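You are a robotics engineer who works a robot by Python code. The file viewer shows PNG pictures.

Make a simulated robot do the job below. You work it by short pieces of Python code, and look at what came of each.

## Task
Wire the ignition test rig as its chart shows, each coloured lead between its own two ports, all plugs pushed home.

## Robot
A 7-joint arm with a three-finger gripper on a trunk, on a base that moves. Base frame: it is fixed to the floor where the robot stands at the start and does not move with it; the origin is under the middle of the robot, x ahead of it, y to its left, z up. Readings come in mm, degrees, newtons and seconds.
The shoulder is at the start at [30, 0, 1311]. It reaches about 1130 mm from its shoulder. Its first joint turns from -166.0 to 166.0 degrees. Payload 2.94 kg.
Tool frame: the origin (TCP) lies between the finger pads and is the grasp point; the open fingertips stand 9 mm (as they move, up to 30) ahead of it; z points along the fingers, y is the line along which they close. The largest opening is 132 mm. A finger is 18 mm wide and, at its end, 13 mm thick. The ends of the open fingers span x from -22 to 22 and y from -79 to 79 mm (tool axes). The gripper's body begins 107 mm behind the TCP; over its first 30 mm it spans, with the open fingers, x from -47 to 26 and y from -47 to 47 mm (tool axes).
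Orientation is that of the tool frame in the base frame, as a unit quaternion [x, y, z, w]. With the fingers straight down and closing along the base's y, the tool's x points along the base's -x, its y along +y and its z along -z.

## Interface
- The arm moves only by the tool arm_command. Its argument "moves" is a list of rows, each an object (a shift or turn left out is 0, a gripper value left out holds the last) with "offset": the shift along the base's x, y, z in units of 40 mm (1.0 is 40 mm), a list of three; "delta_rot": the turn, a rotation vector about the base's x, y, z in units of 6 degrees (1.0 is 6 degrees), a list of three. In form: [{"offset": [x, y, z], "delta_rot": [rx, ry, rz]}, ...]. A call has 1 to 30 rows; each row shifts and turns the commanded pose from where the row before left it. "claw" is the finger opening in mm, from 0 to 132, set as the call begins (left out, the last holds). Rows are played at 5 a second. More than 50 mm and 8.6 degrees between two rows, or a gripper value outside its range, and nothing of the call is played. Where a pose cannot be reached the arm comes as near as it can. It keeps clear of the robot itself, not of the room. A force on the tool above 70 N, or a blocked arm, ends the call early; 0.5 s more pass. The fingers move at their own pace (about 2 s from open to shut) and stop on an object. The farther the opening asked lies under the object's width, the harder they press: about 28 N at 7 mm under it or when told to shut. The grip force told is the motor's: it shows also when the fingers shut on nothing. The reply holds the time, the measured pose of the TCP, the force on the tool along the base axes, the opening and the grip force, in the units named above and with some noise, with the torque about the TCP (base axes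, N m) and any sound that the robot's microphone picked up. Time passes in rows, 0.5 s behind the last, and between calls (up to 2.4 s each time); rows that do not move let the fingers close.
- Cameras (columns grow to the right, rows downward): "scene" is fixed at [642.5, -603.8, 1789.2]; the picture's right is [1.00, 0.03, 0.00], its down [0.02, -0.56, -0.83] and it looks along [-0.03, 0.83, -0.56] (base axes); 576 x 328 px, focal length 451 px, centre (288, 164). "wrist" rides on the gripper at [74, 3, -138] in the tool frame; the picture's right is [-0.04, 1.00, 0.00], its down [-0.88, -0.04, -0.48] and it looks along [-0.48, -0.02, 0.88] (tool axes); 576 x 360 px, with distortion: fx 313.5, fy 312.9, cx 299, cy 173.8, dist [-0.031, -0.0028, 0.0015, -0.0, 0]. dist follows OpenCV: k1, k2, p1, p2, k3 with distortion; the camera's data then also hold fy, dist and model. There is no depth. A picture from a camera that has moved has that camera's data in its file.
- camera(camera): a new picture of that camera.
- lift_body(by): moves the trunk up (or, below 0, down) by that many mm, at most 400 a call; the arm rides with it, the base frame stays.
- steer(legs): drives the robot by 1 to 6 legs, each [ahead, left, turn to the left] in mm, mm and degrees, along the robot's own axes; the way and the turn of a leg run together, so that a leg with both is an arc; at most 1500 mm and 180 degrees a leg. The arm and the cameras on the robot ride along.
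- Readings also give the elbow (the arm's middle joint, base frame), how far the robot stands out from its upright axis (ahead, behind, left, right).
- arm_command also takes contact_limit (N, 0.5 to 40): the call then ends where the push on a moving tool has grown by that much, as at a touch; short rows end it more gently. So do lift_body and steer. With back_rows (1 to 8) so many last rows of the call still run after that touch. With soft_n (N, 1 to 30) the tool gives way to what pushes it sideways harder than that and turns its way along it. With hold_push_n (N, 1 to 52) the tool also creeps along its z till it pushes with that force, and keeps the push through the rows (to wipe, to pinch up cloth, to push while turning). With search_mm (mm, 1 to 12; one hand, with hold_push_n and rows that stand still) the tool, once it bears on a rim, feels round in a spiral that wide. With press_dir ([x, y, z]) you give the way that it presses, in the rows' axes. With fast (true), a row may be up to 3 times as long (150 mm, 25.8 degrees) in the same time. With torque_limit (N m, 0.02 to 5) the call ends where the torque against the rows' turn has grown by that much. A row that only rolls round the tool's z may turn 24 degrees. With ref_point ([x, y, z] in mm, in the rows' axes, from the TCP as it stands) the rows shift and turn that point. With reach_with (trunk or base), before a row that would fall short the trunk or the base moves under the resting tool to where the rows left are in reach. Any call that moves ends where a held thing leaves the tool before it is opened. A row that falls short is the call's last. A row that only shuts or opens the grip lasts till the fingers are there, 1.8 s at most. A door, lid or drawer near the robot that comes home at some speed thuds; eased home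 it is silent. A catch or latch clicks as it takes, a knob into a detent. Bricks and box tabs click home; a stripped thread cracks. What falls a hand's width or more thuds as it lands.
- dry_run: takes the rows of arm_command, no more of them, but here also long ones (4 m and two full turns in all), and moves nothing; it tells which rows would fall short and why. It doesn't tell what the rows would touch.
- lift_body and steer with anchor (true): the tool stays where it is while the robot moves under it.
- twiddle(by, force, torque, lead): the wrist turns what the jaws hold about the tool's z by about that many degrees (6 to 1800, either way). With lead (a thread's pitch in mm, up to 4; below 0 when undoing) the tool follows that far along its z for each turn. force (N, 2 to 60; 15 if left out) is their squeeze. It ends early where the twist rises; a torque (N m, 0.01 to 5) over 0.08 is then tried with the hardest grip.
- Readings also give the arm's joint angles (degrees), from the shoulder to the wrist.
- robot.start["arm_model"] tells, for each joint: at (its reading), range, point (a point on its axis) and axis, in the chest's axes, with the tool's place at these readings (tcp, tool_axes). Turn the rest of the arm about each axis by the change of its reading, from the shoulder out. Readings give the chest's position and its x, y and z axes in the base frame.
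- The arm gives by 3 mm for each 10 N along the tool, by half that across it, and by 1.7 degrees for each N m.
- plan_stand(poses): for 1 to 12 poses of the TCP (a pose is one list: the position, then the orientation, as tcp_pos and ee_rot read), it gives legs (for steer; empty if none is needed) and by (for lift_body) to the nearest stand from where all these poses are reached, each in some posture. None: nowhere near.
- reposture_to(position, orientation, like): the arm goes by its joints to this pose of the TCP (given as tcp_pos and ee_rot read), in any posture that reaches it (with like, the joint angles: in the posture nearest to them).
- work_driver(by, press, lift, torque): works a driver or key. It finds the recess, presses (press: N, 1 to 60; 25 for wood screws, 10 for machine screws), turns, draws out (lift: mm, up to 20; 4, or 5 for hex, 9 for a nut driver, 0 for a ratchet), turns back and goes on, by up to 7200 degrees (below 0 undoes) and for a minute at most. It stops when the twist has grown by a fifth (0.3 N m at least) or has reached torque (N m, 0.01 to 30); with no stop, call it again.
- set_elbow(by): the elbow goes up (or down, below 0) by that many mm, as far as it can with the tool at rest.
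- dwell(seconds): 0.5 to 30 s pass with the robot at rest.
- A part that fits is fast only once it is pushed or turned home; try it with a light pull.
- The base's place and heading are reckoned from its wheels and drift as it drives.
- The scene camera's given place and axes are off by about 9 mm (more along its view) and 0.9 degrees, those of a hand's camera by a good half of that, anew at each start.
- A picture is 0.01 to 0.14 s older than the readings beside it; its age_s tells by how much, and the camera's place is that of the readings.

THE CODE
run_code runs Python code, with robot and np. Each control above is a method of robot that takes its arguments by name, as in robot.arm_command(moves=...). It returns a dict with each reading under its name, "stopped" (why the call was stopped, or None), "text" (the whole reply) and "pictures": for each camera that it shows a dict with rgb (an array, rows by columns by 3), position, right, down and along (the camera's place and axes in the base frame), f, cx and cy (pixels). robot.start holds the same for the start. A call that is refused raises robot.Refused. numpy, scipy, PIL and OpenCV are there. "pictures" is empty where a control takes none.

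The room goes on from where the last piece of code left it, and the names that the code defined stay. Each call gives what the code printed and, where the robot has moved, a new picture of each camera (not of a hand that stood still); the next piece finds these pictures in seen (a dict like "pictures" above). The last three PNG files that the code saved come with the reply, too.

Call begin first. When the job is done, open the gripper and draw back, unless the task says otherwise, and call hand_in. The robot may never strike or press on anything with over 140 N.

Request:
begin()

```text
The code runs in /workdir/runs/start0.
time_s: 0.0
tcp_pos: [525.2, 90.5, 1291.5]
ee_rot: [-0.001, 1.0, -0.002, -0.001]
force: [-0.4, 0.0, -0.6]
torque: [0.0, 0.02, -0.01]
finger_gap: 132.0
finger_force: 0.1
joint angles: [-10.3, 3.5, 13.9, 102.9, 0.0, 59.5, 10.3]
elbow: [147.2, 19.6, 1732.8]
trunk travel left (down, up): [-375.0, 165.0]
robot x, y, heading: [-1.0, -0.5, -0.0]
stands out: [580.0, 270.0, 313.0, 270.0]
chest position: [5.4, 1.8, 1310.9]
chest axes: [[1.0, 0.0, -0.0037], [0.0, 1.0, -0.0016], [0.0037, 0.0016, 1.0]]
at 0 s; pictures: scene, wrist
```

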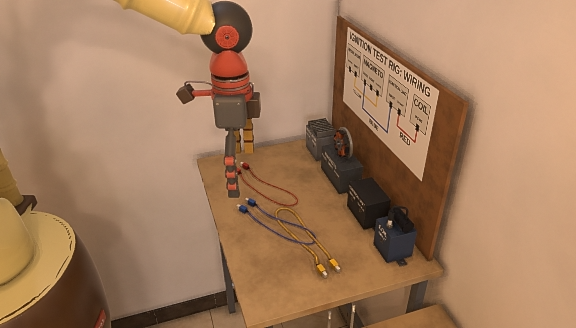

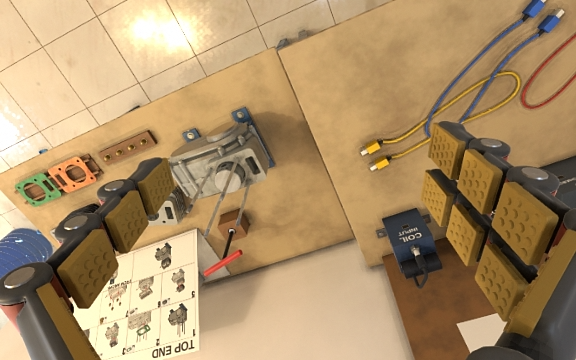

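```python
import numpy as np, cv2
from PIL import Image
s=robot.start
for k,v in s.items():
    if k not in('pictures','text'): print(k,v)
for c,p in s['pictures'].items():
    print(c,{k:v for k,v in p.items() if k!='rgb'})
im=Image.fromarray(s['pictures']['scene']['rgb'])
im.crop((180,0,500,328)).resize((1280,1312),Image.LANCZOS).save('a.png')
Image.fromarray(s['pictures']['wrist']['rgb']).resize((1440,900),Image.LANCZOS).save('b.png')
```

```text
stopped None
time_s 0.0
tcp_pos [525.2, 90.5, 1291.5]
ee_rot [-0.001, 1.0, -0.002, -0.001]
force [-0.4, 0.0, -0.6]
torque [0.0, 0.02, -0.01]
finger_gap 132.0
finger_force 0.1
joint angles [-10.3, 3.5, 13.9, 102.9, 0.0, 59.5, 10.3]
elbow [147.2, 19.6, 1732.8]
trunk travel left (down, up) [-375.0, 165.0]
robot x, y, heading [-1.0, -0.5, -0.0]
stands out [580.0, 270.0, 313.0, 270.0]
chest position [5.4, 1.8, 1310.9]
chest axes [[1.0, 0.0, -0.0037], [0.0, 1.0, -0.0016], [0.0037, 0.0016, 1.0]]
arm_model {'at': [-10.32, 3.51, 13.89, 102.91, 0.0, 59.53, 10.31], 'range': [[-164.0, 164.0], [-84.0, 118.0], [-26.0, 95.0], [2.0, 147.0], [-164.0, 164.0], [-115.0, 115.0], [-172.0, 172.0]], 'point': [[25.8, -1.8, -176.8], [25.1, -2.1, 1.2], [37.7, 0.0, 224.4], [141.8, 18.8, 425.8], [274.7, 43.0, 395.5], [513.7, 86.6, 254.8], [514.1, 86.8, 184.8]], 'axis': [[0.0037, 0.0016, -1.0], [-0.1791, 0.9838, 0.0009], [-0.1791, 0.9838, 0.0009], [-0.1791, 0.9838, 0.0009], [0.8512, 0.1554, -0.5012], [-0.1791, 0.9838, 0.0009], [0.0065, 0.0021, -1.0]], 'slides': [False, False, False, False, False, False, False], 'tcp': [515.4, 87.2, -13.2], 'tool_axes': [[-1.0, 0.0, -0.0065], [-0.0001, 1.0, 0.0021], [0.0065, 0.0021, -1.0]]}
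scene {'position': array([ 642.5, -603.8, 1789.2]), 'right': array([0.9994, 0.0332, 0.    ]), 'down': array([ 0.0185, -0.5585, -0.8293]), 'along': array([-0.0275,  0.8289, -0.5588]), 'f': 450.6, 'cx': 288.0, 'cy': 164.0, 'age_s': 0.031}
wrist {'position': array([ 451.5,   95.2, 1429.6]), 'right': array([ 0.0432,  0.9991, -0.0011]), 'down': array([ 0.8792, -0.0375,  0.4751]), 'along': array([ 0.4746, -0.0215, -0.88  ]), 'f': 313.5, 'cx': 299.0, 'cy': 173.8, 'fy': 312.9, 'dist': array([-0.031 , -0.0028,  0.0015, -0.    ,  0.    ]), 'model': 'radial', 'age_s': 0.037}
at 0 s; pictures: a.png, b.png
```

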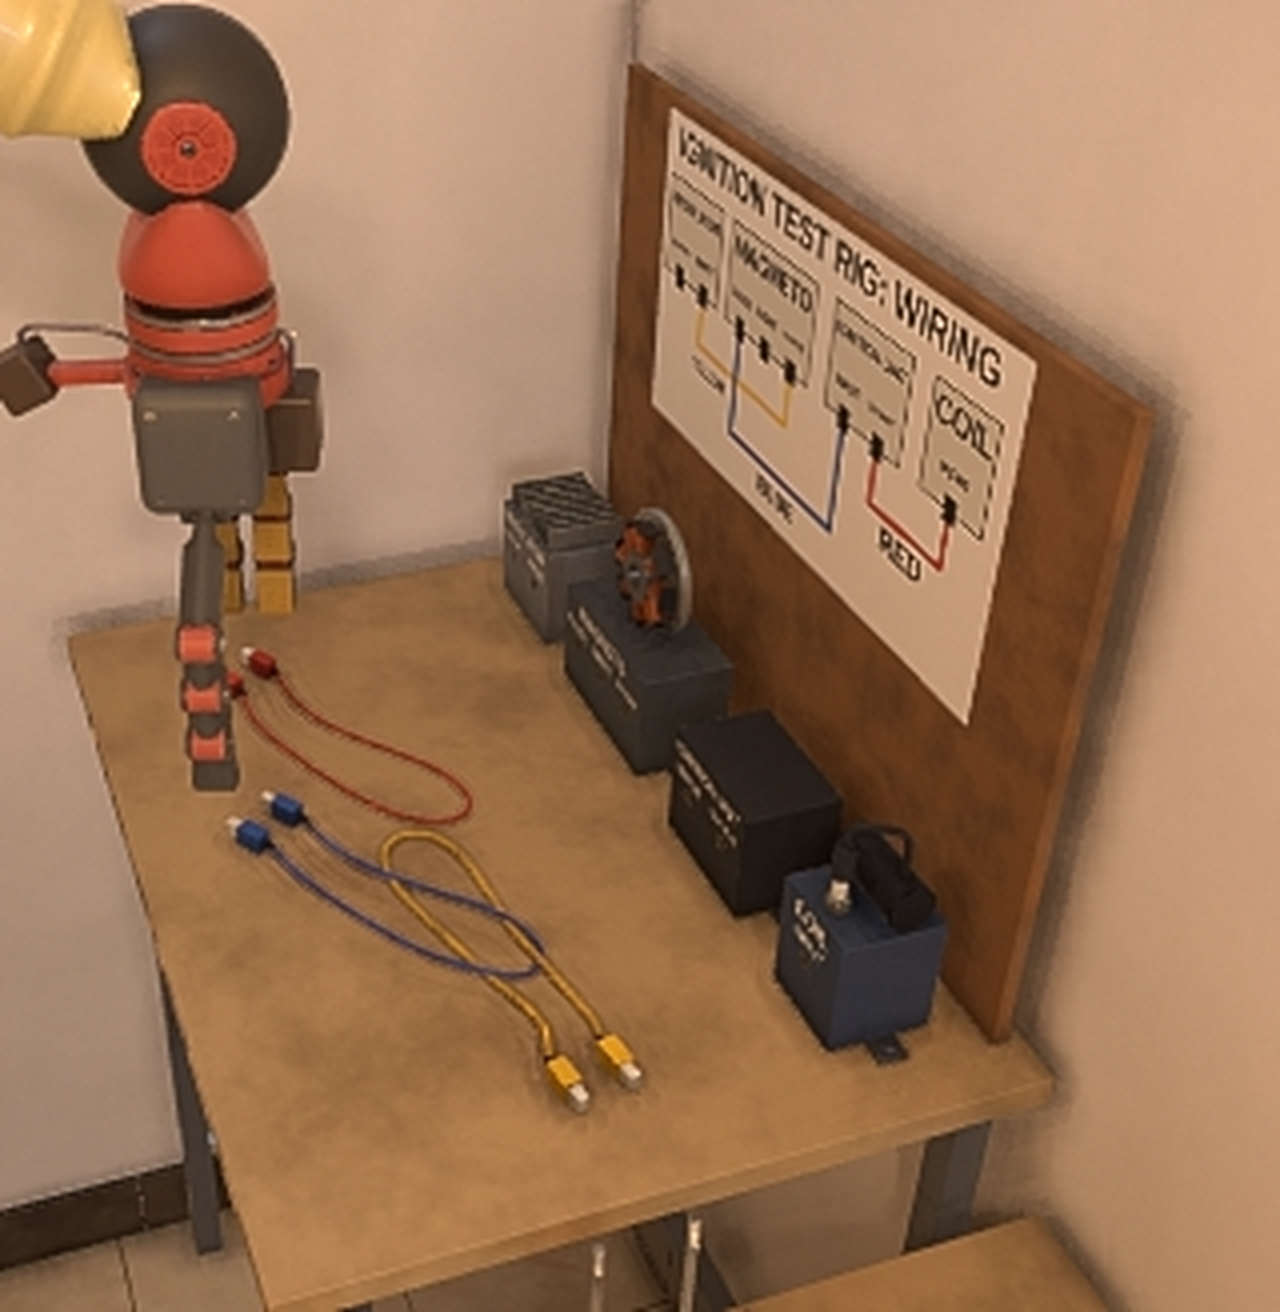

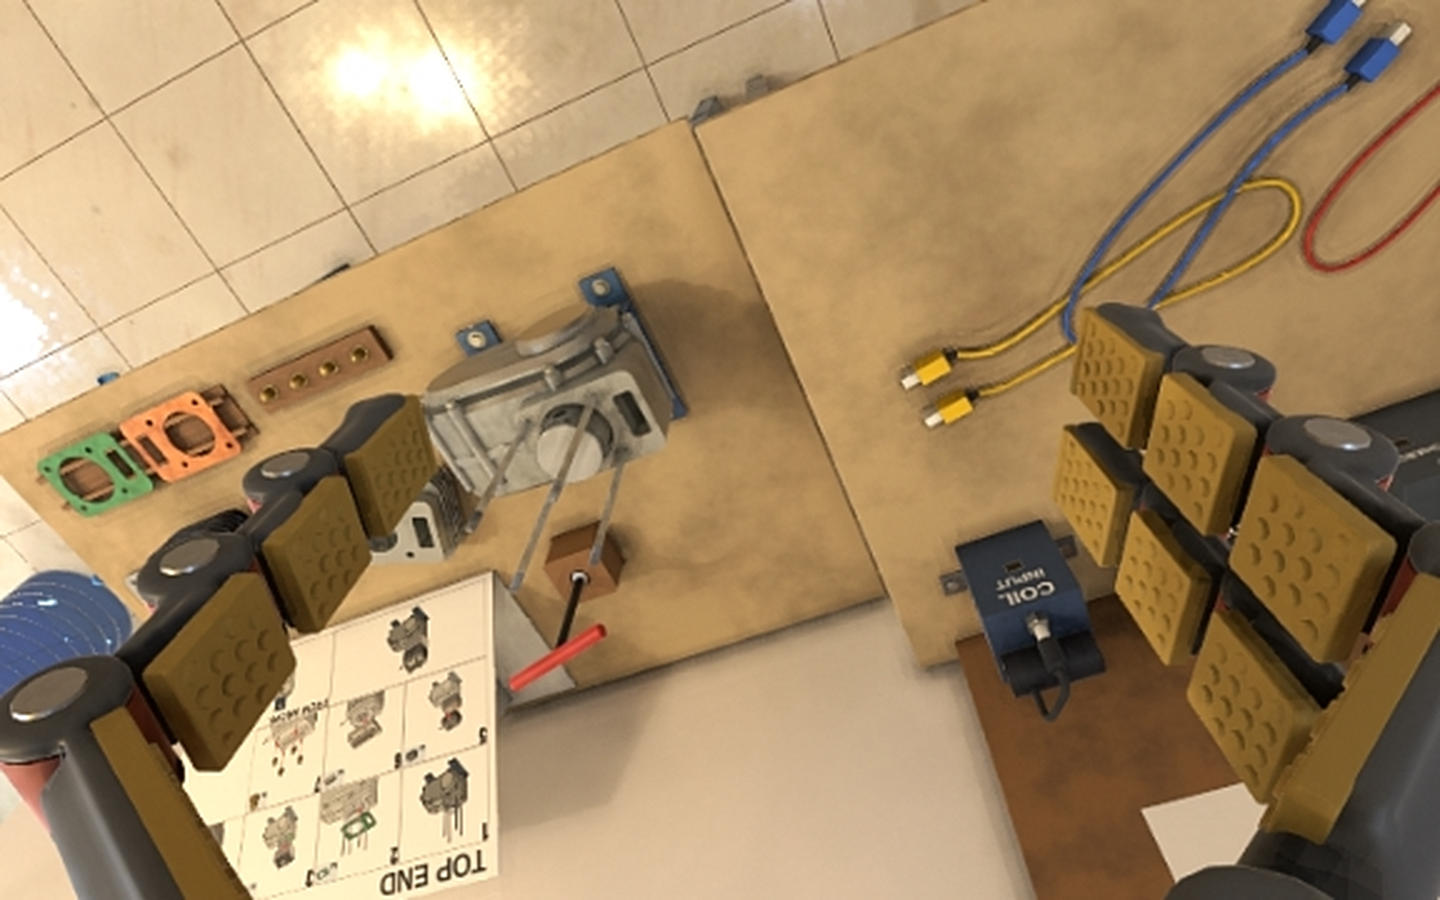

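```python
from scipy.spatial.transform import Rotation as Rot
np.set_printoptions(precision=2,suppress=True,linewidth=150)
def ray(p,uv):
    u,v=uv
    if 'dist' in p and p['dist'] is not None:
        K=np.array([[p['f'],0,p['cx']],[0,p.get('fy',p['f']),p['cy']],[0,0,1]])
        x,y=cv2.undistortPoints(np.array([[[u,v]]],float),K,np.array(p['dist'],float))[0,0]
    else:
        x,y=(u-p['cx'])/p['f'],(v-p['cy'])/p['f']
    d=x*np.array(p['right'])+y*np.array(p['down'])+np.array(p['along'])
    return np.array(p['position'],float),d/np.linalg.norm(d)
def proj(p,X):
    X=np.atleast_2d(np.array(X,float))-np.array(p['position'])
    c=np.stack([X@np.array(p['right']),X@np.array(p['down']),X@np.array(p['along'])],1)
    K=np.array([[p['f'],0,p['cx']],[0,p.get('fy',p['f']),p['cy']],[0,0,1]])
    d=np.array(p['dist'],float) if p.get('dist') is not None else np.zeros(5)
    return cv2.projectPoints(c,np.zeros(3),np.zeros(3),K,d)[0][:,0,:]
def tri(*obs):
    A=np.zeros((3,3));b=np.zeros(3);rs=[]
    for p,uv in obs:
        o,d=ray(p,uv);M=np.eye(3)-np.outer(d,d);A+=M;b+=M@o;rs.append((o,M))
    X=np.linalg.solve(A,b)
    return X,np.array([np.linalg.norm(M@(X-o)) for o,M in rs])
def onz(p,uv,z):
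    o,d=ray(p,uv);return o+d*(z-o[2])/d[2]
S0=s['pictures']['scene'];W0=s['pictures']['wrist']
def sc(x,y): return (180+x/4-.4,y/4-.4)
def wr(x,y): return (x/2.5-.3,y/2.5-.3)
for n,a,b in [('y1',sc(567,1075),wr(932,368)),('y2',sc(617,1053),wr(953,406)),('b1',sc(250,836),wr(1335,20)),('b2',sc(286,808),wr(1373,60)),('corner',sc(1052,1082),wr(921,668)),('corner2',sc(272,1310),wr(695,128)),('spark',sc(838,895),wr(1040,630)),('yloop',sc(410,833),wr(1296,200))]:
    print(n,*tri((S0,a),(W0,b)))
```

```text
y1 [696.37 224.89 895.67] [7.98 7.98]
y2 [729.59 243.81 896.02] [9.03 9.03]
b1 [465.68 445.2  914.4 ] [3.39 3.39]
b2 [489.1  474.39 917.47] [4.76 4.76]
corner [1020.82  241.99  878.07] [9.51 9.51]
corner2 [520.49  57.72 875.82] [4.9 4.9]
spark [875.53 301.94 986.17] [8.71 8.71]
yloop [581.39 466.61 897.22] [9.4 9.4]
at 0 s; pictures: none, as the robot has not moved
```

```python
a=np.radians(20.2);N=np.array([np.cos(a),np.sin(a),0]);T=np.array([-np.sin(a),np.cos(a),0]);Z=np.array([0,0,1.])
def nt(X): return np.array([X@N,X@T,X[2]])
for n,uv,z in [('farcorner',sc(68,635),880),('nearcorner',sc(272,1310),880),('backnear',sc(1052,1082),880),('coil fr',sc(832,1050),880),('coil fl',sc(776,980),880),('cu fr',sc(738,915),880),('cu fl',sc(670,822),880),('mag fr',sc(636,772),880),('mag fl',sc(566,672),880),('reg fr',sc(548,640),880),('reg fl',sc(505,585),880),('board r',sc(998,1040),880),('red1',sc(260,662),890),('red2',sc(232,685),890),('wallbase',sc(0,1245),0),('wallbase2',sc(180,1200),0),('leg',sc(210,1252),0)]:
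    X=onz(S0,uv,z);print(n,X,nt(X))
for n,uv,z in [('c',wr(695,128),880),('e',wr(975,0),880),('c2',wr(921,668),880),('o',wr(0,432),880)]:
    X=onz(W0,uv,z);print(n,X,nt(X))
```

```text
farcorner [260.43 770.89 880.  ] [510.6  633.54 880.  ]
nearcorner [525.64  56.44 880.  ] [ 512.79 -128.53  880.  ]
backnear [1028.03  250.8   880.  ] [1051.4 -119.6  880. ]
coil fr [885.29 275.03 880.  ] [925.81 -47.58 880.  ]
coil fl [855.5  341.62 880.  ] [920.84  25.2  880.  ]
cu fr [835.72 409.47 880.  ] [925.71  95.71 880.  ]
cu fl [793.36 517.31 880.  ] [923.18 211.55 880.  ]
mag fr [770.23 581.6  880.  ] [923.68 279.87 880.  ]
mag fl [716.57 725.81 880.  ] [923.11 433.74 880.  ]
reg fr [701.53 777.18 880.  ] [926.74 487.15 880.  ]
reg fl [662.13 871.82 880.  ] [922.44 589.56 880.  ]
board r [1000.58  288.15  880.  ] [1038.54  -75.07  880.  ]
red1 [444.14 717.91 890.  ] [664.72 520.39 890.  ]
red2 [423.76 681.4  890.  ] [632.98 493.17 890.  ]
wallbase [ 77.31 775.     0.  ] [340.16 700.64   0.  ]
wallbase2 [282.72 848.52   0.  ] [558.32 698.7    0.  ]
leg [329.97 773.32   0.  ] [576.7  611.81   0.  ]
c [515.29  56.61 880.  ] [ 503.14 -124.8   880.  ]
e [446.83 235.4  880.  ] [500.63  66.63 880.  ]
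c2 [1007.04  235.33  880.  ] [1026.35 -126.88  880.  ]
o [ 717.58 -532.88  880.  ] [ 489.44 -747.88  880.  ]
at 0 s; pictures: none, as the robot has not moved
```

```python
def brief(r):
    print({k:r.get(k) for k in ['stopped','time_s','tcp_pos','ee_rot','force','torque','finger_gap','finger_force','joint angles']})
r=robot.steer(legs=[[0,0,20.2],[110,230,0]])
print(r['text'])
```

```text
time_s: 3.5
tcp_pos: [489.8, 509.0, 1291.8]
ee_rot: [-0.165, 0.986, -0.002, 0.0]
force: [-0.1, -0.9, 0.1]
torque: [0.04, 0.0, 0.02]
finger_gap: 132.0
finger_force: 0.0
joint angles: [-10.3, 3.5, 13.9, 102.9, -0.1, 59.6, 10.3]
elbow: [156.3, 320.3, 1734.9]
trunk travel left (down, up): [-375.0, 165.0]
robot x, y, heading: [21.8, 251.3, 18.8]
stands out: [580.0, 277.0, 314.0, 270.0]
chest position: [28.1, 254.4, 1310.2]
chest axes: [[0.9453, 0.3263, -0.0038], [-0.3263, 0.9453, -0.0018], [0.003, 0.0029, 1.0]]
at 4 s; pictures: scene, wrist
```

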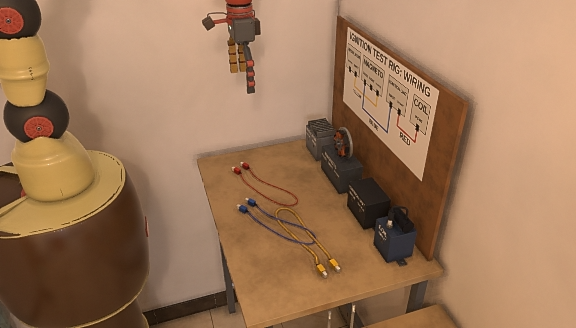

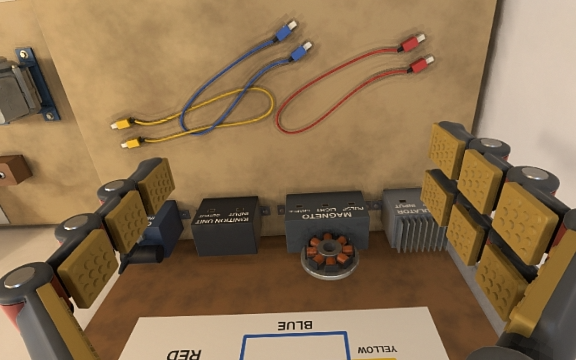

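```python
last={}
def upd(r):
    global last
    last=r; return r
upd(r)
def pose(r=None):
    r=r or last
    return np.array(r['tcp_pos'],float),Rot.from_quat(r['ee_rot'])
YAW0=20.2
def ori(yaw=0,tilt=0,roll=0):
    # yaw relative to N; tilt forward; roll about the forward (plug) axis
    return Rot.from_euler('z',YAW0+yaw,degrees=True)*Rot.from_euler('x',roll,degrees=True)*Rot.from_euler('y',-tilt,degrees=True)*Rot.from_quat([0,1,0,0])
def W(n,t,z): return n*N+t*T+z*Z
def rows_to(p0,R0,p1,R1,step=30,astep=6):
    d=p1-p0; rv=np.degrees((R1*R0.inv()).as_rotvec())
    k=int(max(1,np.ceil(np.linalg.norm(d)/step),np.ceil(np.linalg.norm(rv)/astep)))
    return [{'offset':list(d/k/40),'delta_rot':list(rv/k/6)} for _ in range(k)]
STILL={'offset':[0,0,0],'delta_rot':[0,0,0]}
def go(p1=None,R1=None,step=30,astep=6,still=1,**kw):
    p0,R0=pose()
    p1=p0 if p1 is None else np.array(p1,float); R1=R0 if R1 is None else R1
    rows=rows_to(p0,R0,p1,R1,step,astep)+[STILL]*still
    while rows:
        r=upd(robot.arm_command(moves=rows[:30],**kw)); rows=rows[30:]
        if r['stopped']: print('STOPPED',r['stopped']); break
    return r
def st(r=None):
    r=r or last; p,R=pose(r)
    e=(Rot.from_euler('z',-YAW0,degrees=True)*R*Rot.from_quat([0,1,0,0]).inv()).as_euler('ZXY',degrees=True)
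    print('t',r['time_s'],'ntz',nt(p),'yaw/tilt/roll',np.array([e[0],-e[2],e[1]]),'F',nt(np.array(r['force'])),'tq',nt(np.array(r['torque'])),'gap',r['finger_gap'],r['finger_force'],'J',r['joint angles'],r['stopped'] or '')
    for k in r:
        if 'sound' in k or 'hear' in k: print(k,r[k])
def dry(p1,R1):
    p0,R0=pose(); print(robot.dry_run(moves=rows_to(p0,R0,np.array(p1,float),R1,100,20))['text'])
def cam(c='wrist'):
    return robot.camera(camera=c)['pictures'][c]
def show(p,name,box=None,k=3,flip=True):
    im=Image.fromarray(p['rgb'])
    if box: im=im.crop(box)
    im=im.resize((int(im.width*k),int(im.height*k)),Image.LANCZOS)
    if flip: im=im.rotate(180)
    im.save(name)
W1=seen['wrist'];S1=seen['scene']
dry(W(720,250,1200),ori(0,55))
```

```text
would fall short: row 3 (row 3: joint 3 at its end (1 is at the shoulder); short by 7.0 mm and 3.0 degrees; another posture of the arm reaches the last pose; with reach_with the robot looks for a place from which the rows are in reach)
at 4 s; pictures: scene, wrist
```

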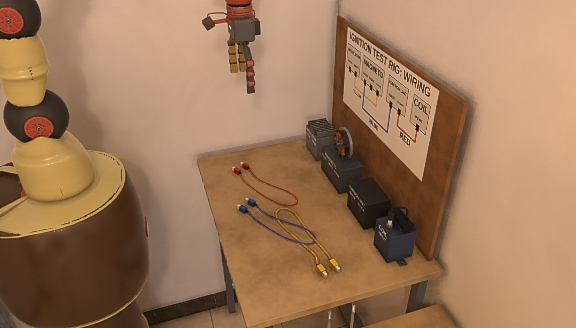

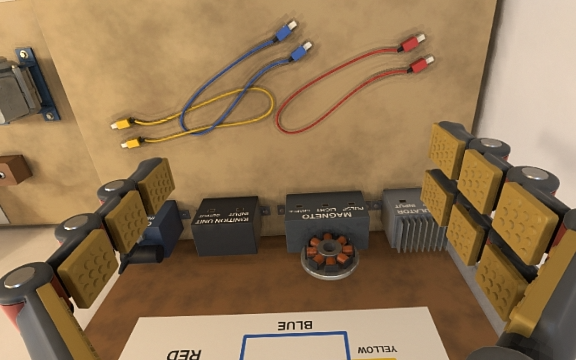

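```python
dry(W(820,250,1230),ori(0,50))
r=go(W(820,250,1230),ori(0,50));st()
p=cam();show(p,'a.png',k=2.5);Wchart=p
```

```text
every row is in reach
t 6.8 ntz [ 819.46  250.66 1234.6 ] yaw/tilt/roll [ 0.09 49.89  0.22] F [-0.52  0.62 -0.2 ] tq [ 0.01 -0.   -0.02] gap 132.0 0.0 J [-3.7, -20.4, 71.0, 77.6, -44.1, 2.5, 45.9]
at 7 s; pictures: scene, wrist, a.png
```

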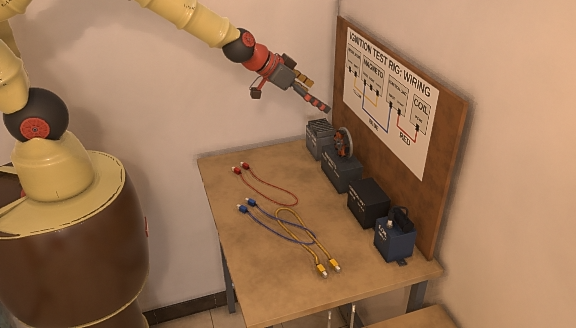

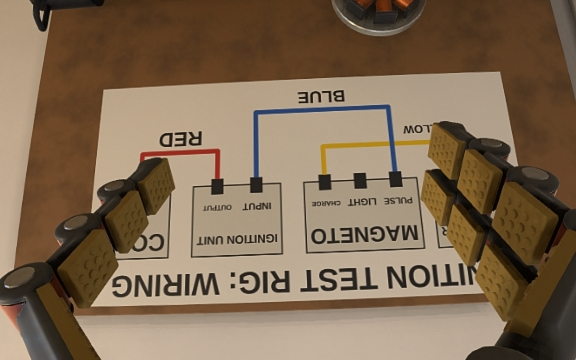

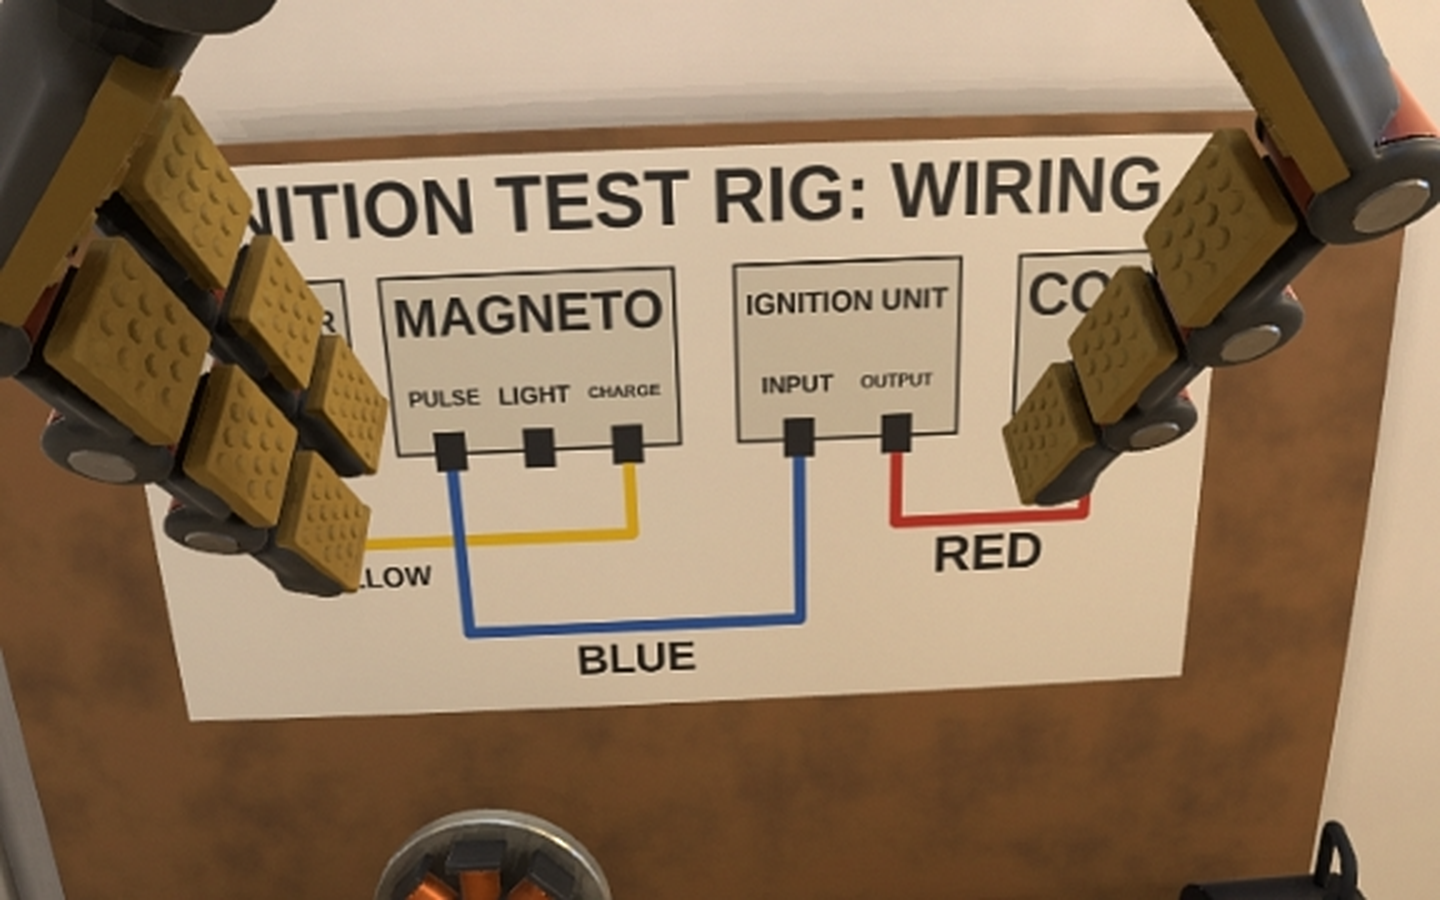

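```python
dry(W(820,420,1230),ori(0,38))
r=go(W(820,250,1230),ori(0,35));st()
r=go(W(830,420,1250),ori(0,35));st()
p=cam();show(p,'a.png',k=2.5);Wchart2=p
```

```text
every row is in reach
t 8.2 ntz [ 818.85  248.43 1227.  ] yaw/tilt/roll [ 0.06 35.22 -0.15] F [-0.7  -0.17 -0.2 ] tq [ 0.02 -0.03 -0.01] gap 132.0 0.1 J [-3.4, 17.9, 5.8, 111.3, -7.8, 9.6, 9.4] 
t 10.2 ntz [ 830.09  420.32 1250.6 ] yaw/tilt/roll [ 0.06 35.22 -0.15] F [-0.78  0.5  -0.5 ] tq [-0.02 -0.02 -0.01] gap 132.0 0.0 J [-20.9, 18.8, 9.6, 100.2, -33.5, 20.8, 48.0]
at 10 s; pictures: scene, wrist, a.png
```

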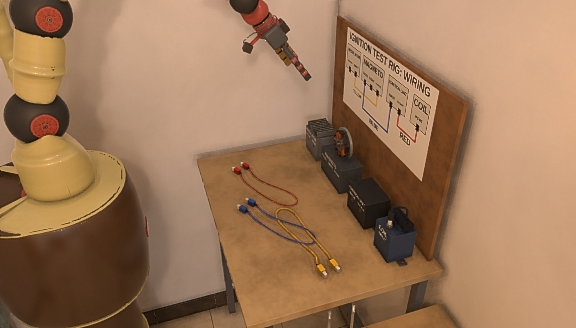

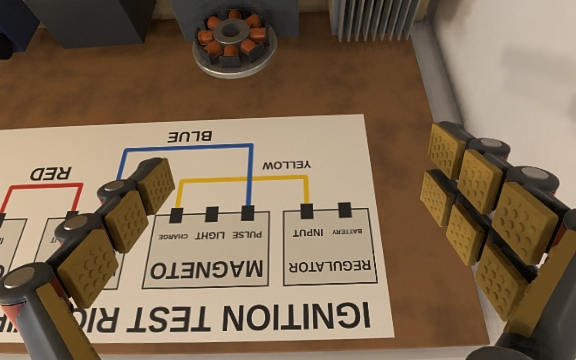

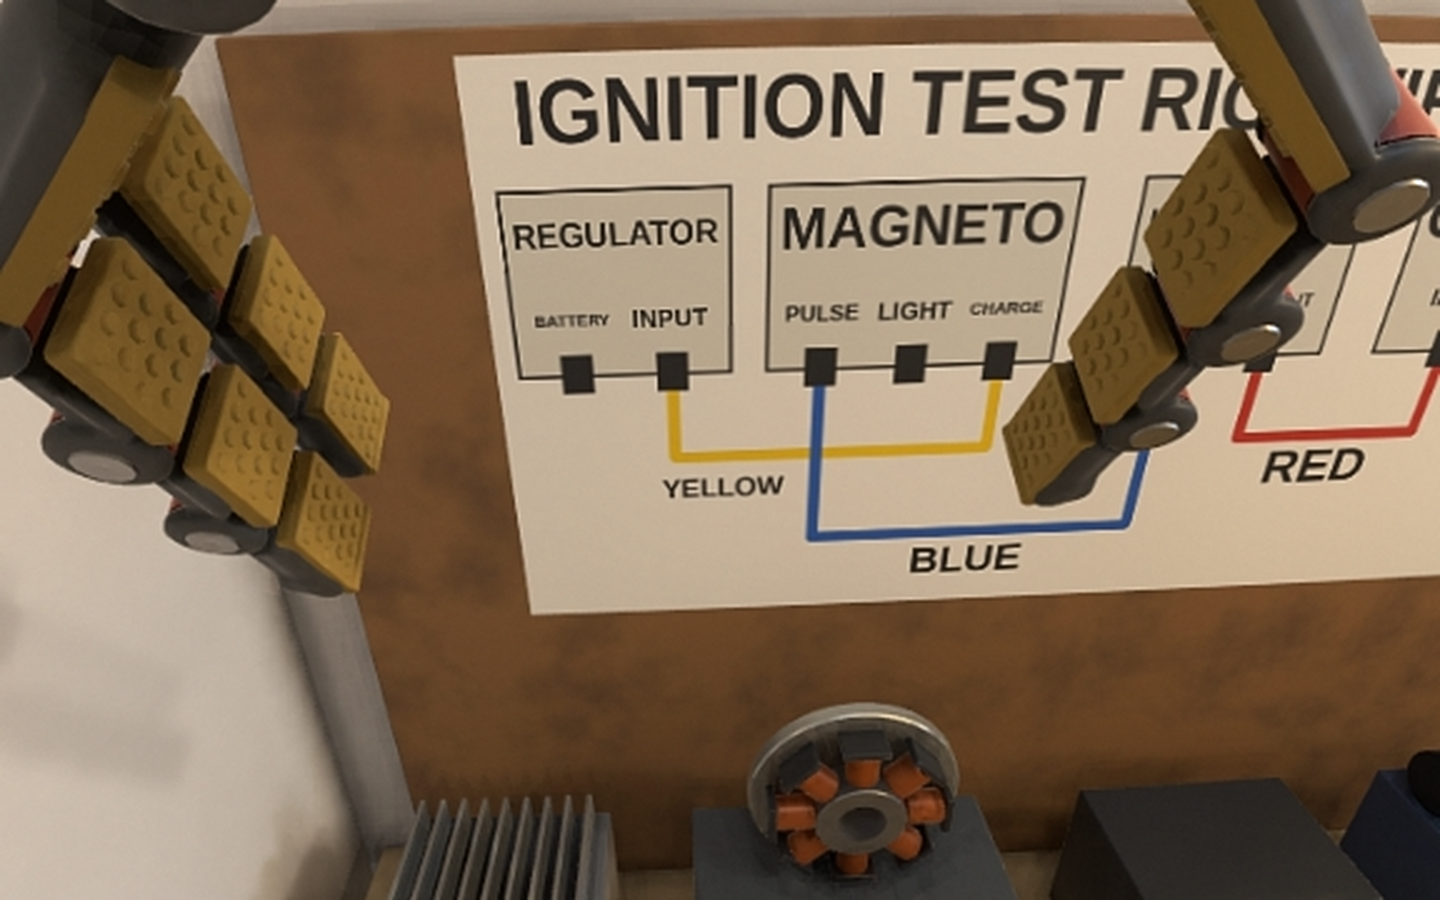

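```python
V={}
r=go(W(800,480,1100),ori(0,30));st()
r=go(W(830,500,980),ori(0,30),still=2);st()
V['a']=cam();show(V['a'],'a.png',k=2.5)
r=go(W(830,350,980),ori(0,30),still=2);st()
V['b']=cam();show(V['b'],'b.png',k=2.5)
r=go(W(830,150,980),ori(0,30),still=2);st()
V['c']=cam();show(V['c'],'c.png',k=2.5)
```

```text
t 12.2 ntz [ 801.79  482.41 1098.1 ] yaw/tilt/roll [ 0.21 29.7   0.07] F [-0.17 -0.47  0.8 ] tq [-0.01 -0.01 -0.02] gap 132.0 0.1 J [-26.7, 25.9, 21.3, 94.2, -48.7, 16.2, 70.0] 
t 14.1 ntz [830.32 496.53 978.6 ] yaw/tilt/roll [-0.27 29.56  0.11] F [ 0.81  0.77 -0.1 ] tq [-0.01  0.01 -0.04] gap 132.0 0.2 J [-26.9, 35.1, 34.1, 77.8, -66.1, 13.6, 88.6] 
t 15.7 ntz [827.82 350.73 982.9 ] yaw/tilt/roll [ 0.06 30.26 -0.11] F [ 0.09  0.82 -0.9 ] tq [-0.02  0.02 -0.01] gap 132.0 0.0 J [-13.6, 22.8, 48.9, 77.0, -77.0, 6.4, 87.7] 
t 18.4 ntz [831.37 147.5  980.8 ] yaw/tilt/roll [-0.06 30.12 -0.05] F [-0.15  0.16 -0.3 ] tq [-0.01 -0.02 -0.02] gap 132.0 0.1 J [7.0, 23.6, 46.9, 79.4, -89.2, -4.1, 82.1]
at 18 s; pictures: scene, wrist, a.png, b.png, c.png
```

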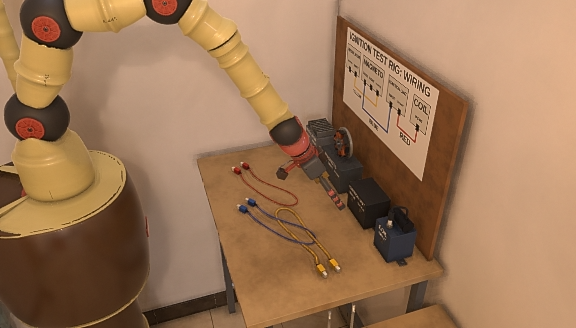

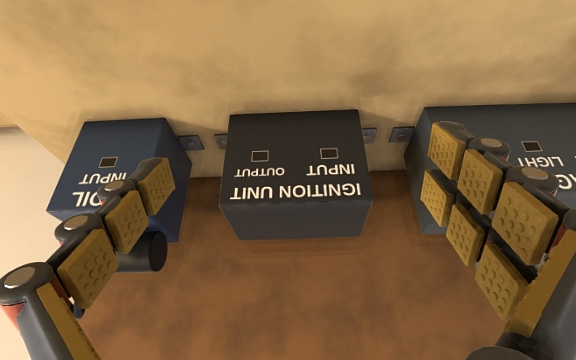

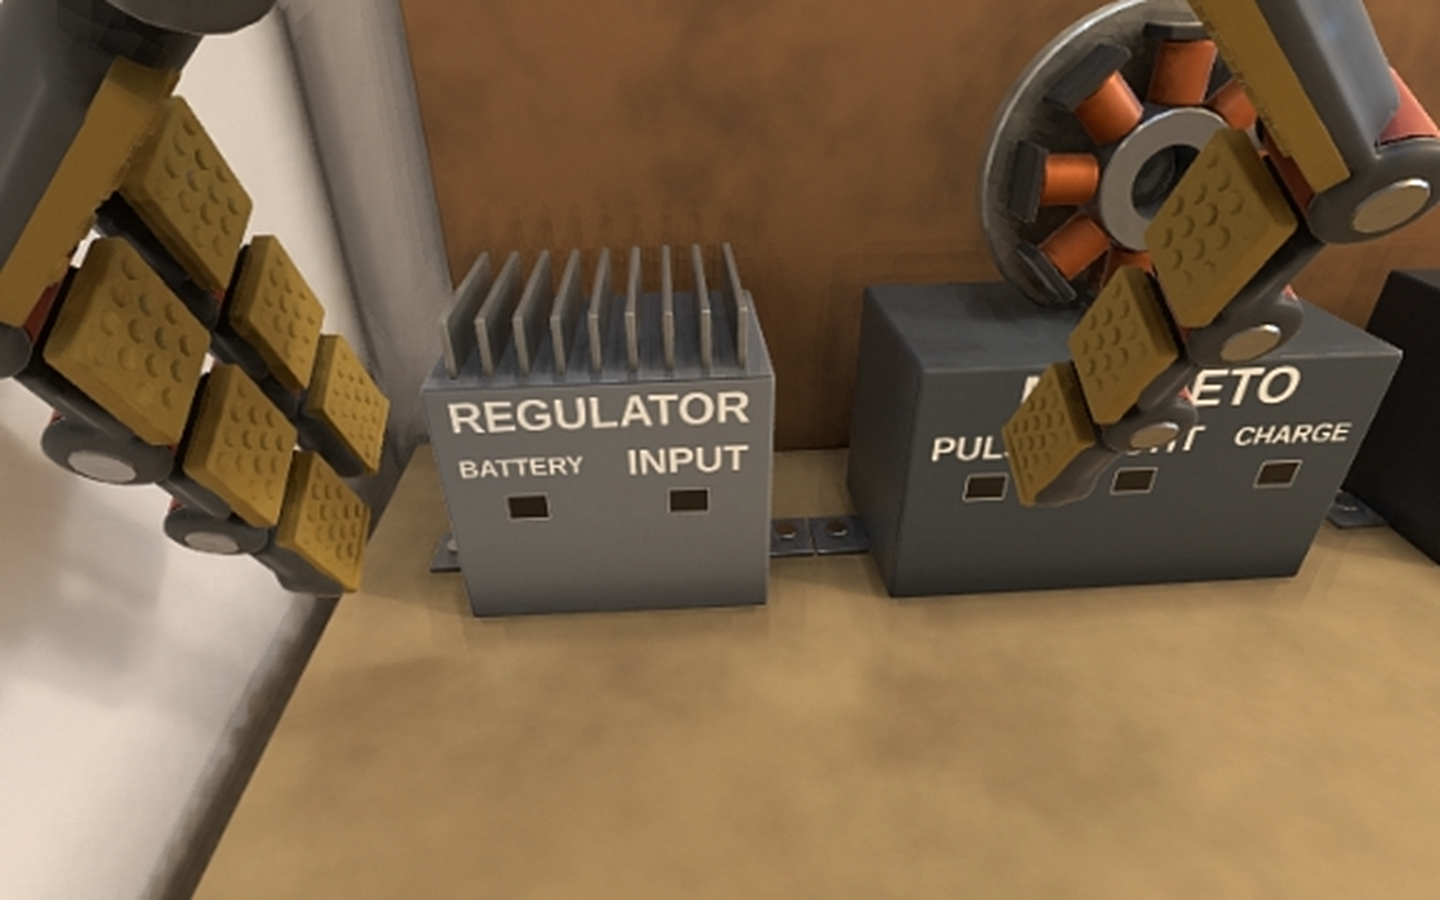

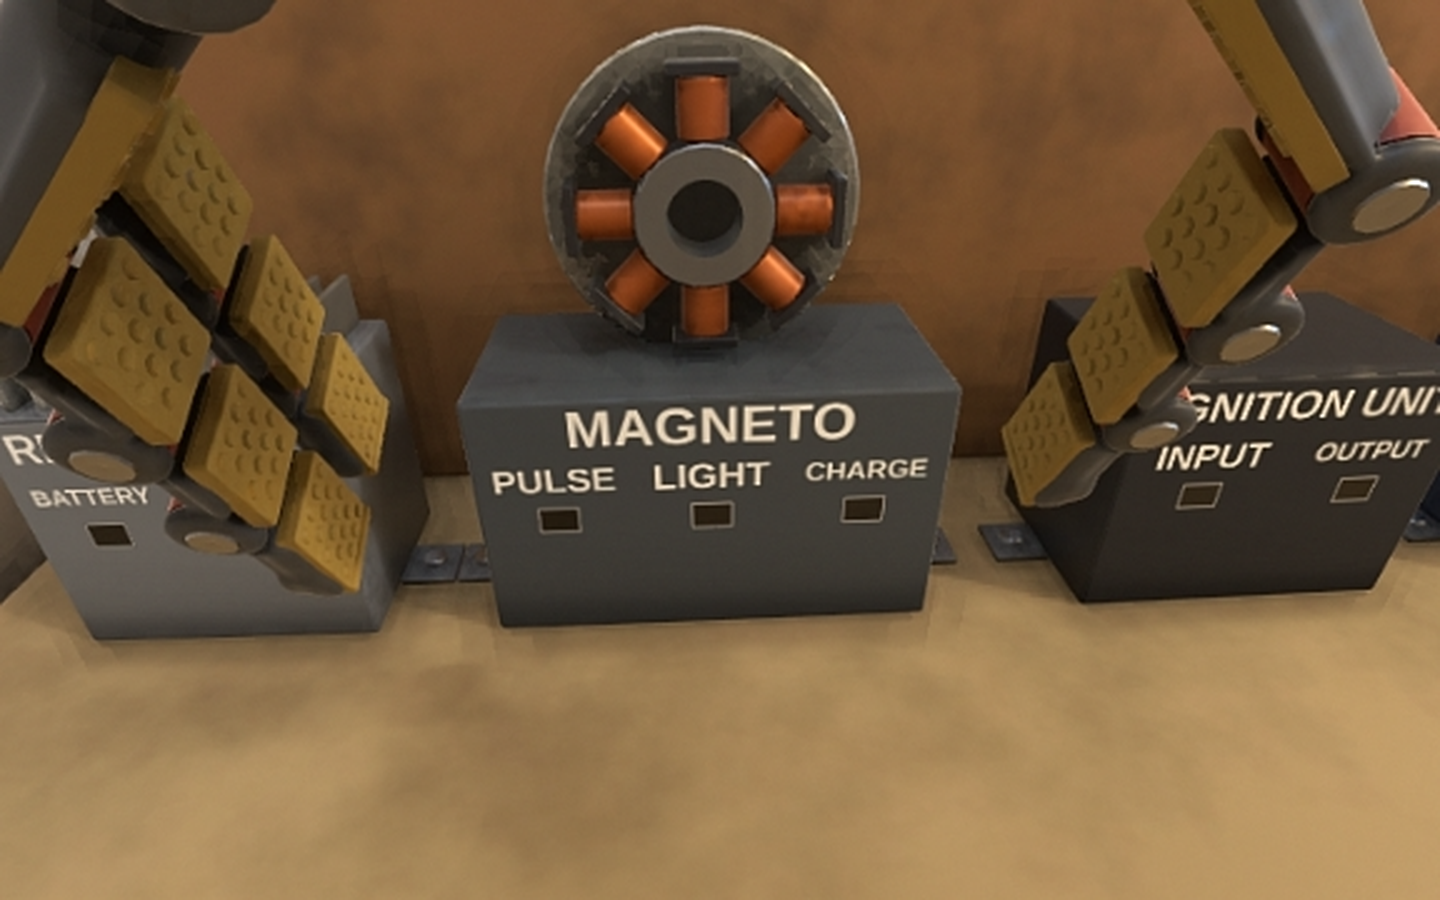

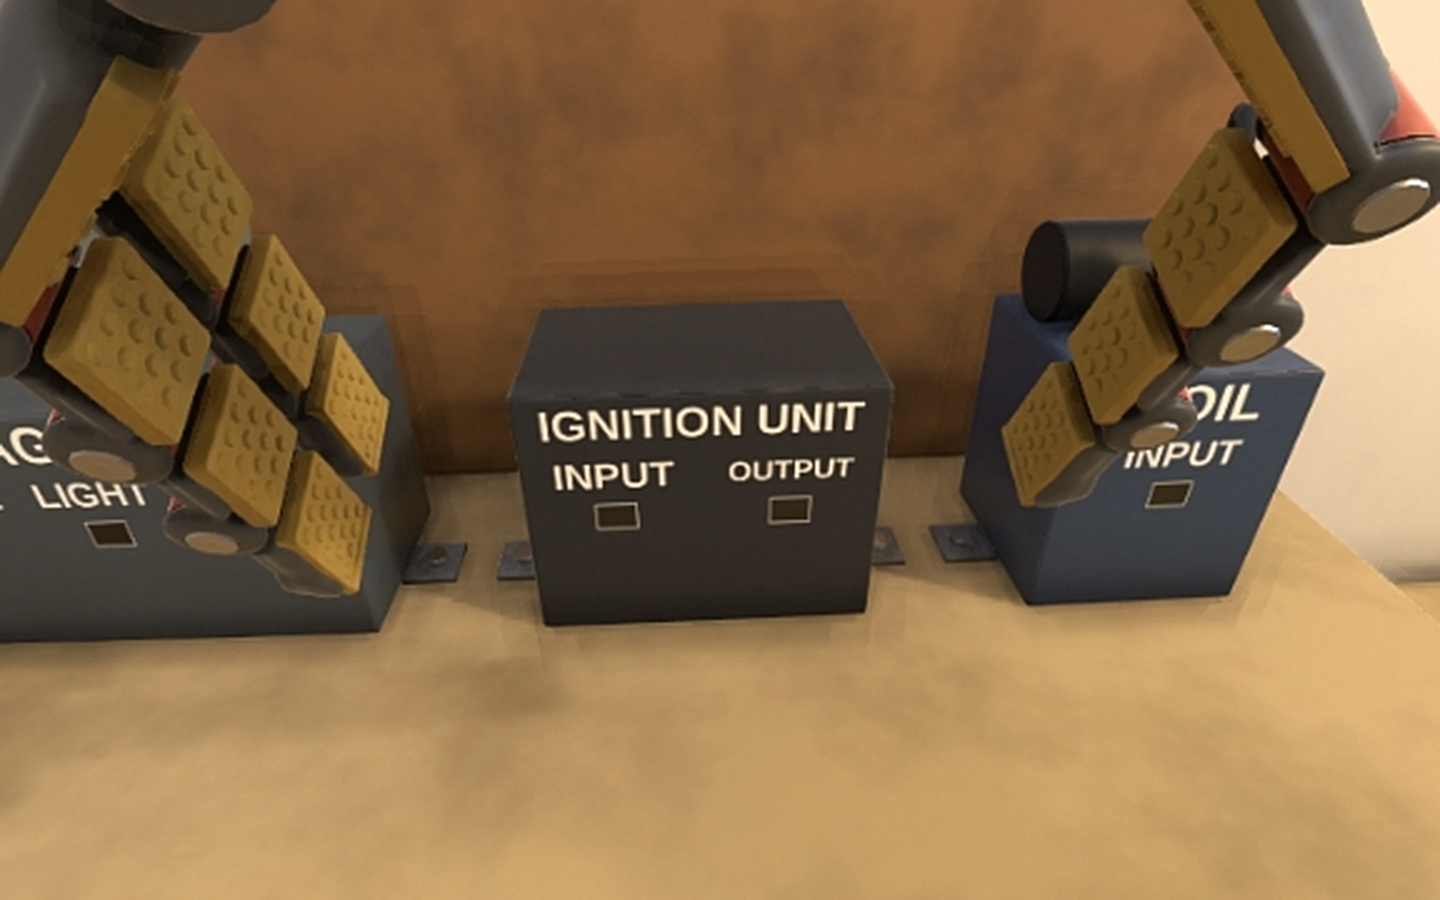

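```python
r=go(W(780,150,1060),ori(0,10),still=2);st()
r=upd(robot.lift_body(by=-150,anchor=True));st();print(r['text'])
r=go(W(760,30,980),ori(0,0),still=3);st()
V['d']=cam();show(V['d'],'a.png',k=2.5)
```

```text
t 20.6 ntz [ 803.14  150.43 1021.6 ] yaw/tilt/roll [ 0.13 19.76 -0.04] F [-0.41  0.04  1.4 ] tq [-0.02 -0.    0.01] gap 132.0 0.1 J [6.6, 39.2, 7.2, 104.0, -164.2, -10.2, 157.0] 
t 22.3 ntz [ 802.91  150.09 1021.8 ] yaw/tilt/roll [ 0.27 19.9   0.63] F [ 1.   -1.33  0.2 ] tq [-0.02  0.02 -0.01] gap 132.0 0.0 J [6.9, 38.0, 6.9, 104.2, -162.9, -11.4, 155.7] 
time_s: 22.3
tcp_pos: [701.7, 418.1, 1021.8]
ee_rot: [-0.174, 0.969, 0.036, 0.169]
force: [1.4, -0.9, 0.2]
torque: [-0.02, 0.01, -0.01]
finger_gap: 132.0
finger_force: 0.0
joint angles: [6.9, 38.0, 6.9, 104.2, -162.9, -11.4, 155.7]
elbow: [369.8, 330.7, 1610.7]
out of reach, approached as far as the arm can: row 1
trunk travel left (down, up): [-365.0, 175.0]
robot x, y, heading: [21.8, 251.2, 18.8]
stands out: [718.0, 277.0, 311.0, 270.0]
chest position: [31.0, 253.9, 1305.3]
chest axes: [[0.9453, 0.3262, -0.0056], [-0.3262, 0.9453, -0.0004], [0.0051, 0.0022, 1.0]]
t 23.1 ntz [ 800.44  138.74 1017.7 ] yaw/tilt/roll [ 0.02 18.51  0.92] F [-0.52  0.62 -0.3 ] tq [-0.01 -0.03  0.03] gap 132.0 0.1 J [8.1, 39.3, 6.9, 103.4, -162.3, -12.6, 154.1]
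at 23 s; pictures: scene, wrist, a.png
```

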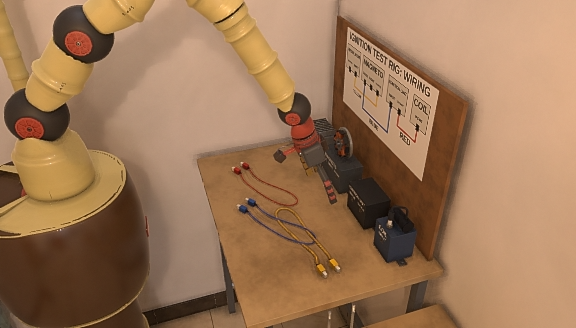

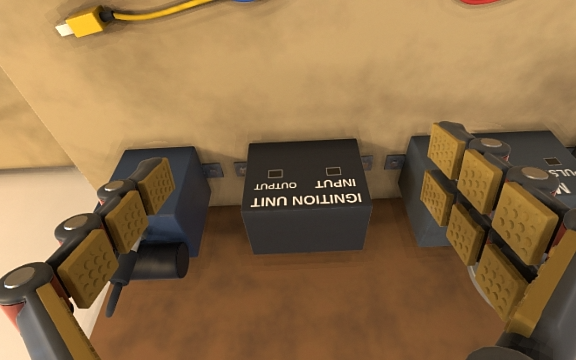

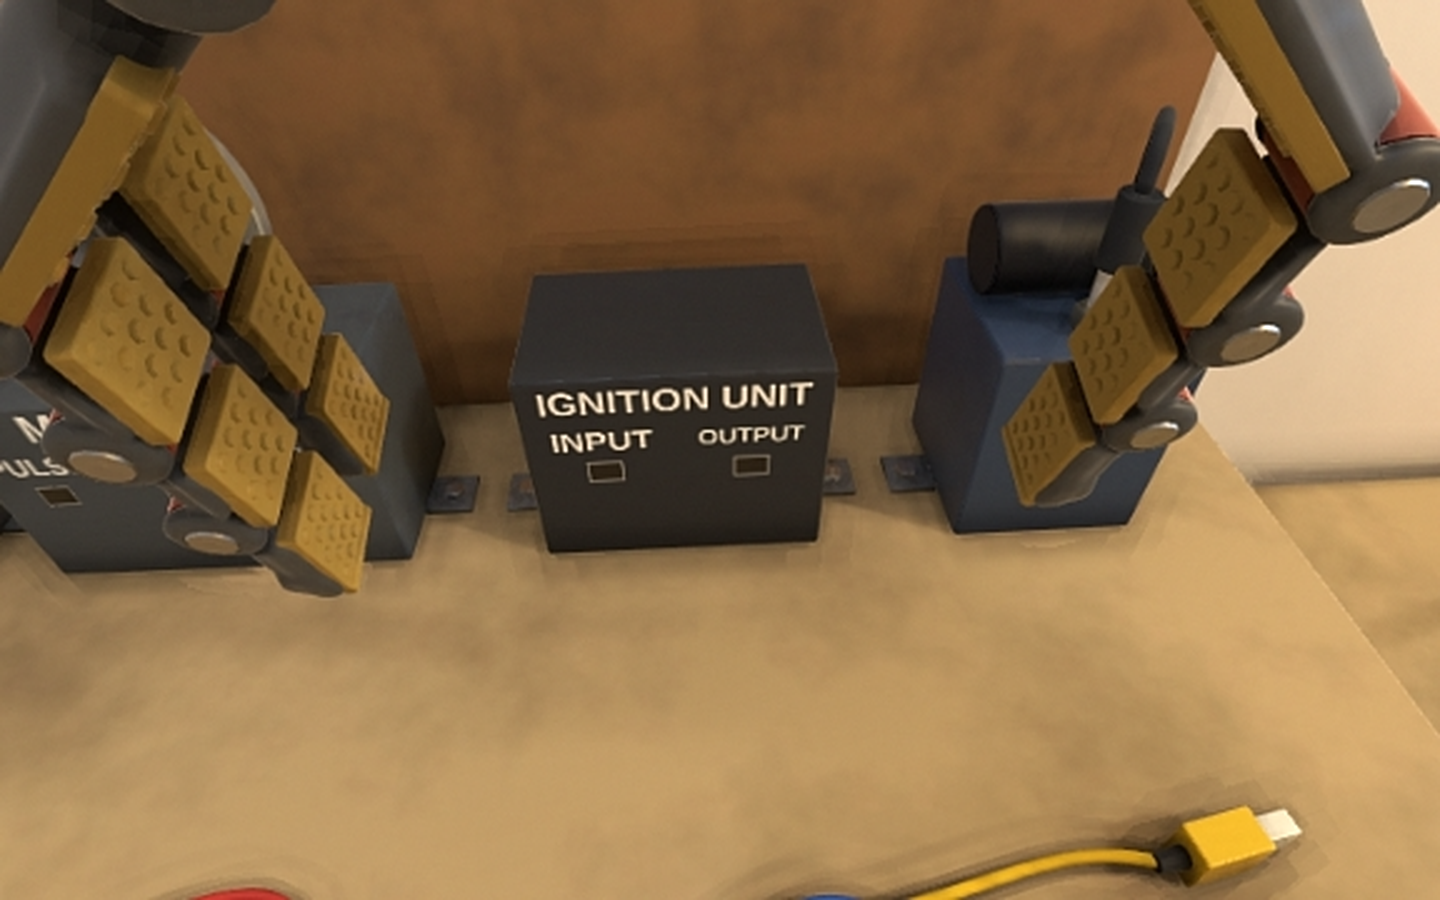

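```python
r=upd(robot.lift_body(by=120));st()
r=upd(robot.reposture_to(position=list(W(700,150,1200)),orientation=list(ori(0,0).as_quat()),like=[5,15,15,100,0,50,-5]));st();print(r['text'])
```

```text
t 25.1 ntz [ 799.5   139.09 1136.7 ] yaw/tilt/roll [ 0.11 18.38  0.81] F [-1.02  0.7   0.1 ] tq [0.01 0.01 0.  ] gap 132.0 0.1 J [8.1, 39.3, 6.6, 103.7, -162.3, -12.5, 154.0] 
t 29.9 ntz [ 699.93  151.11 1199.4 ] yaw/tilt/roll [-0.28  0.19 -0.27] F [-0.59  0.43  0.5 ] tq [-0.01 -0.02  0.02] gap 132.0 0.1 J [6.7, 21.9, 22.1, 97.6, -0.3, 38.0, -7.5] 
time_s: 29.9
tcp_pos: [604.7, 383.5, 1199.4]
ee_rot: [-0.173, 0.985, -0.002, 0.002]
force: [-0.7, 0.2, 0.5]
torque: [0.0, -0.02, 0.02]
finger_gap: 132.0
finger_force: 0.1
joint angles: [6.7, 21.9, 22.1, 97.6, -0.3, 38.0, -7.5]
elbow: [311.5, 319.3, 1768.5]
trunk travel left (down, up): [-498.0, 42.0]
robot x, y, heading: [21.8, 251.2, 18.8]
stands out: [648.0, 277.0, 311.0, 270.0]
chest position: [29.9, 254.4, 1429.7]
chest axes: [[0.9453, 0.3262, -0.0049], [-0.3262, 0.9453, -0.0005], [0.0044, 0.0021, 1.0]]
at 30 s; pictures: scene, wrist
```

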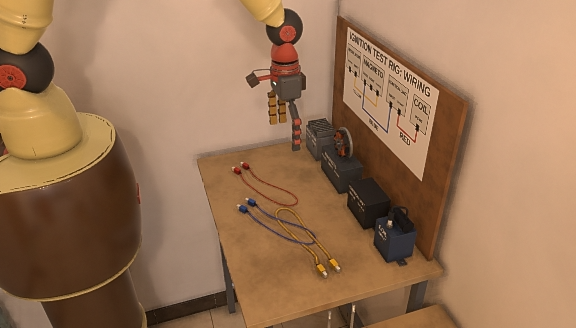

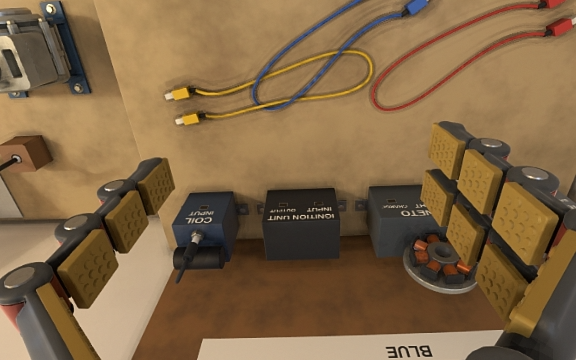

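```python
r=upd(robot.lift_body(by=-330,anchor=True));st();print(r['text'])
```

```text
t 35.9 ntz [ 698.84  149.59 1200.9 ] yaw/tilt/roll [-0.28  0.19 -0.27] F [ 0.79 -1.04  0.4 ] tq [0.01 0.02 0.02] gap 132.0 0.0 J [6.7, 9.0, 10.0, 83.5, -0.2, 77.0, -7.6] 
time_s: 35.9
tcp_pos: [604.2, 381.7, 1200.9]
ee_rot: [-0.173, 0.985, -0.002, 0.002]
force: [1.1, -0.7, 0.4]
torque: [0.0, 0.02, 0.02]
finger_gap: 132.0
finger_force: 0.0
joint angles: [6.7, 9.0, 10.0, 83.5, -0.2, 77.0, -7.6]
elbow: [196.9, 292.2, 1520.6]
trunk travel left (down, up): [-163.0, 377.0]
robot x, y, heading: [21.8, 251.2, 18.8]
stands out: [639.0, 277.0, 311.0, 270.0]
chest position: [28.2, 251.8, 1100.4]
chest axes: [[0.9453, 0.3262, -0.0042], [-0.3262, 0.9453, -0.0006], [0.0038, 0.0019, 1.0]]
at 36 s; pictures: scene, wrist
```

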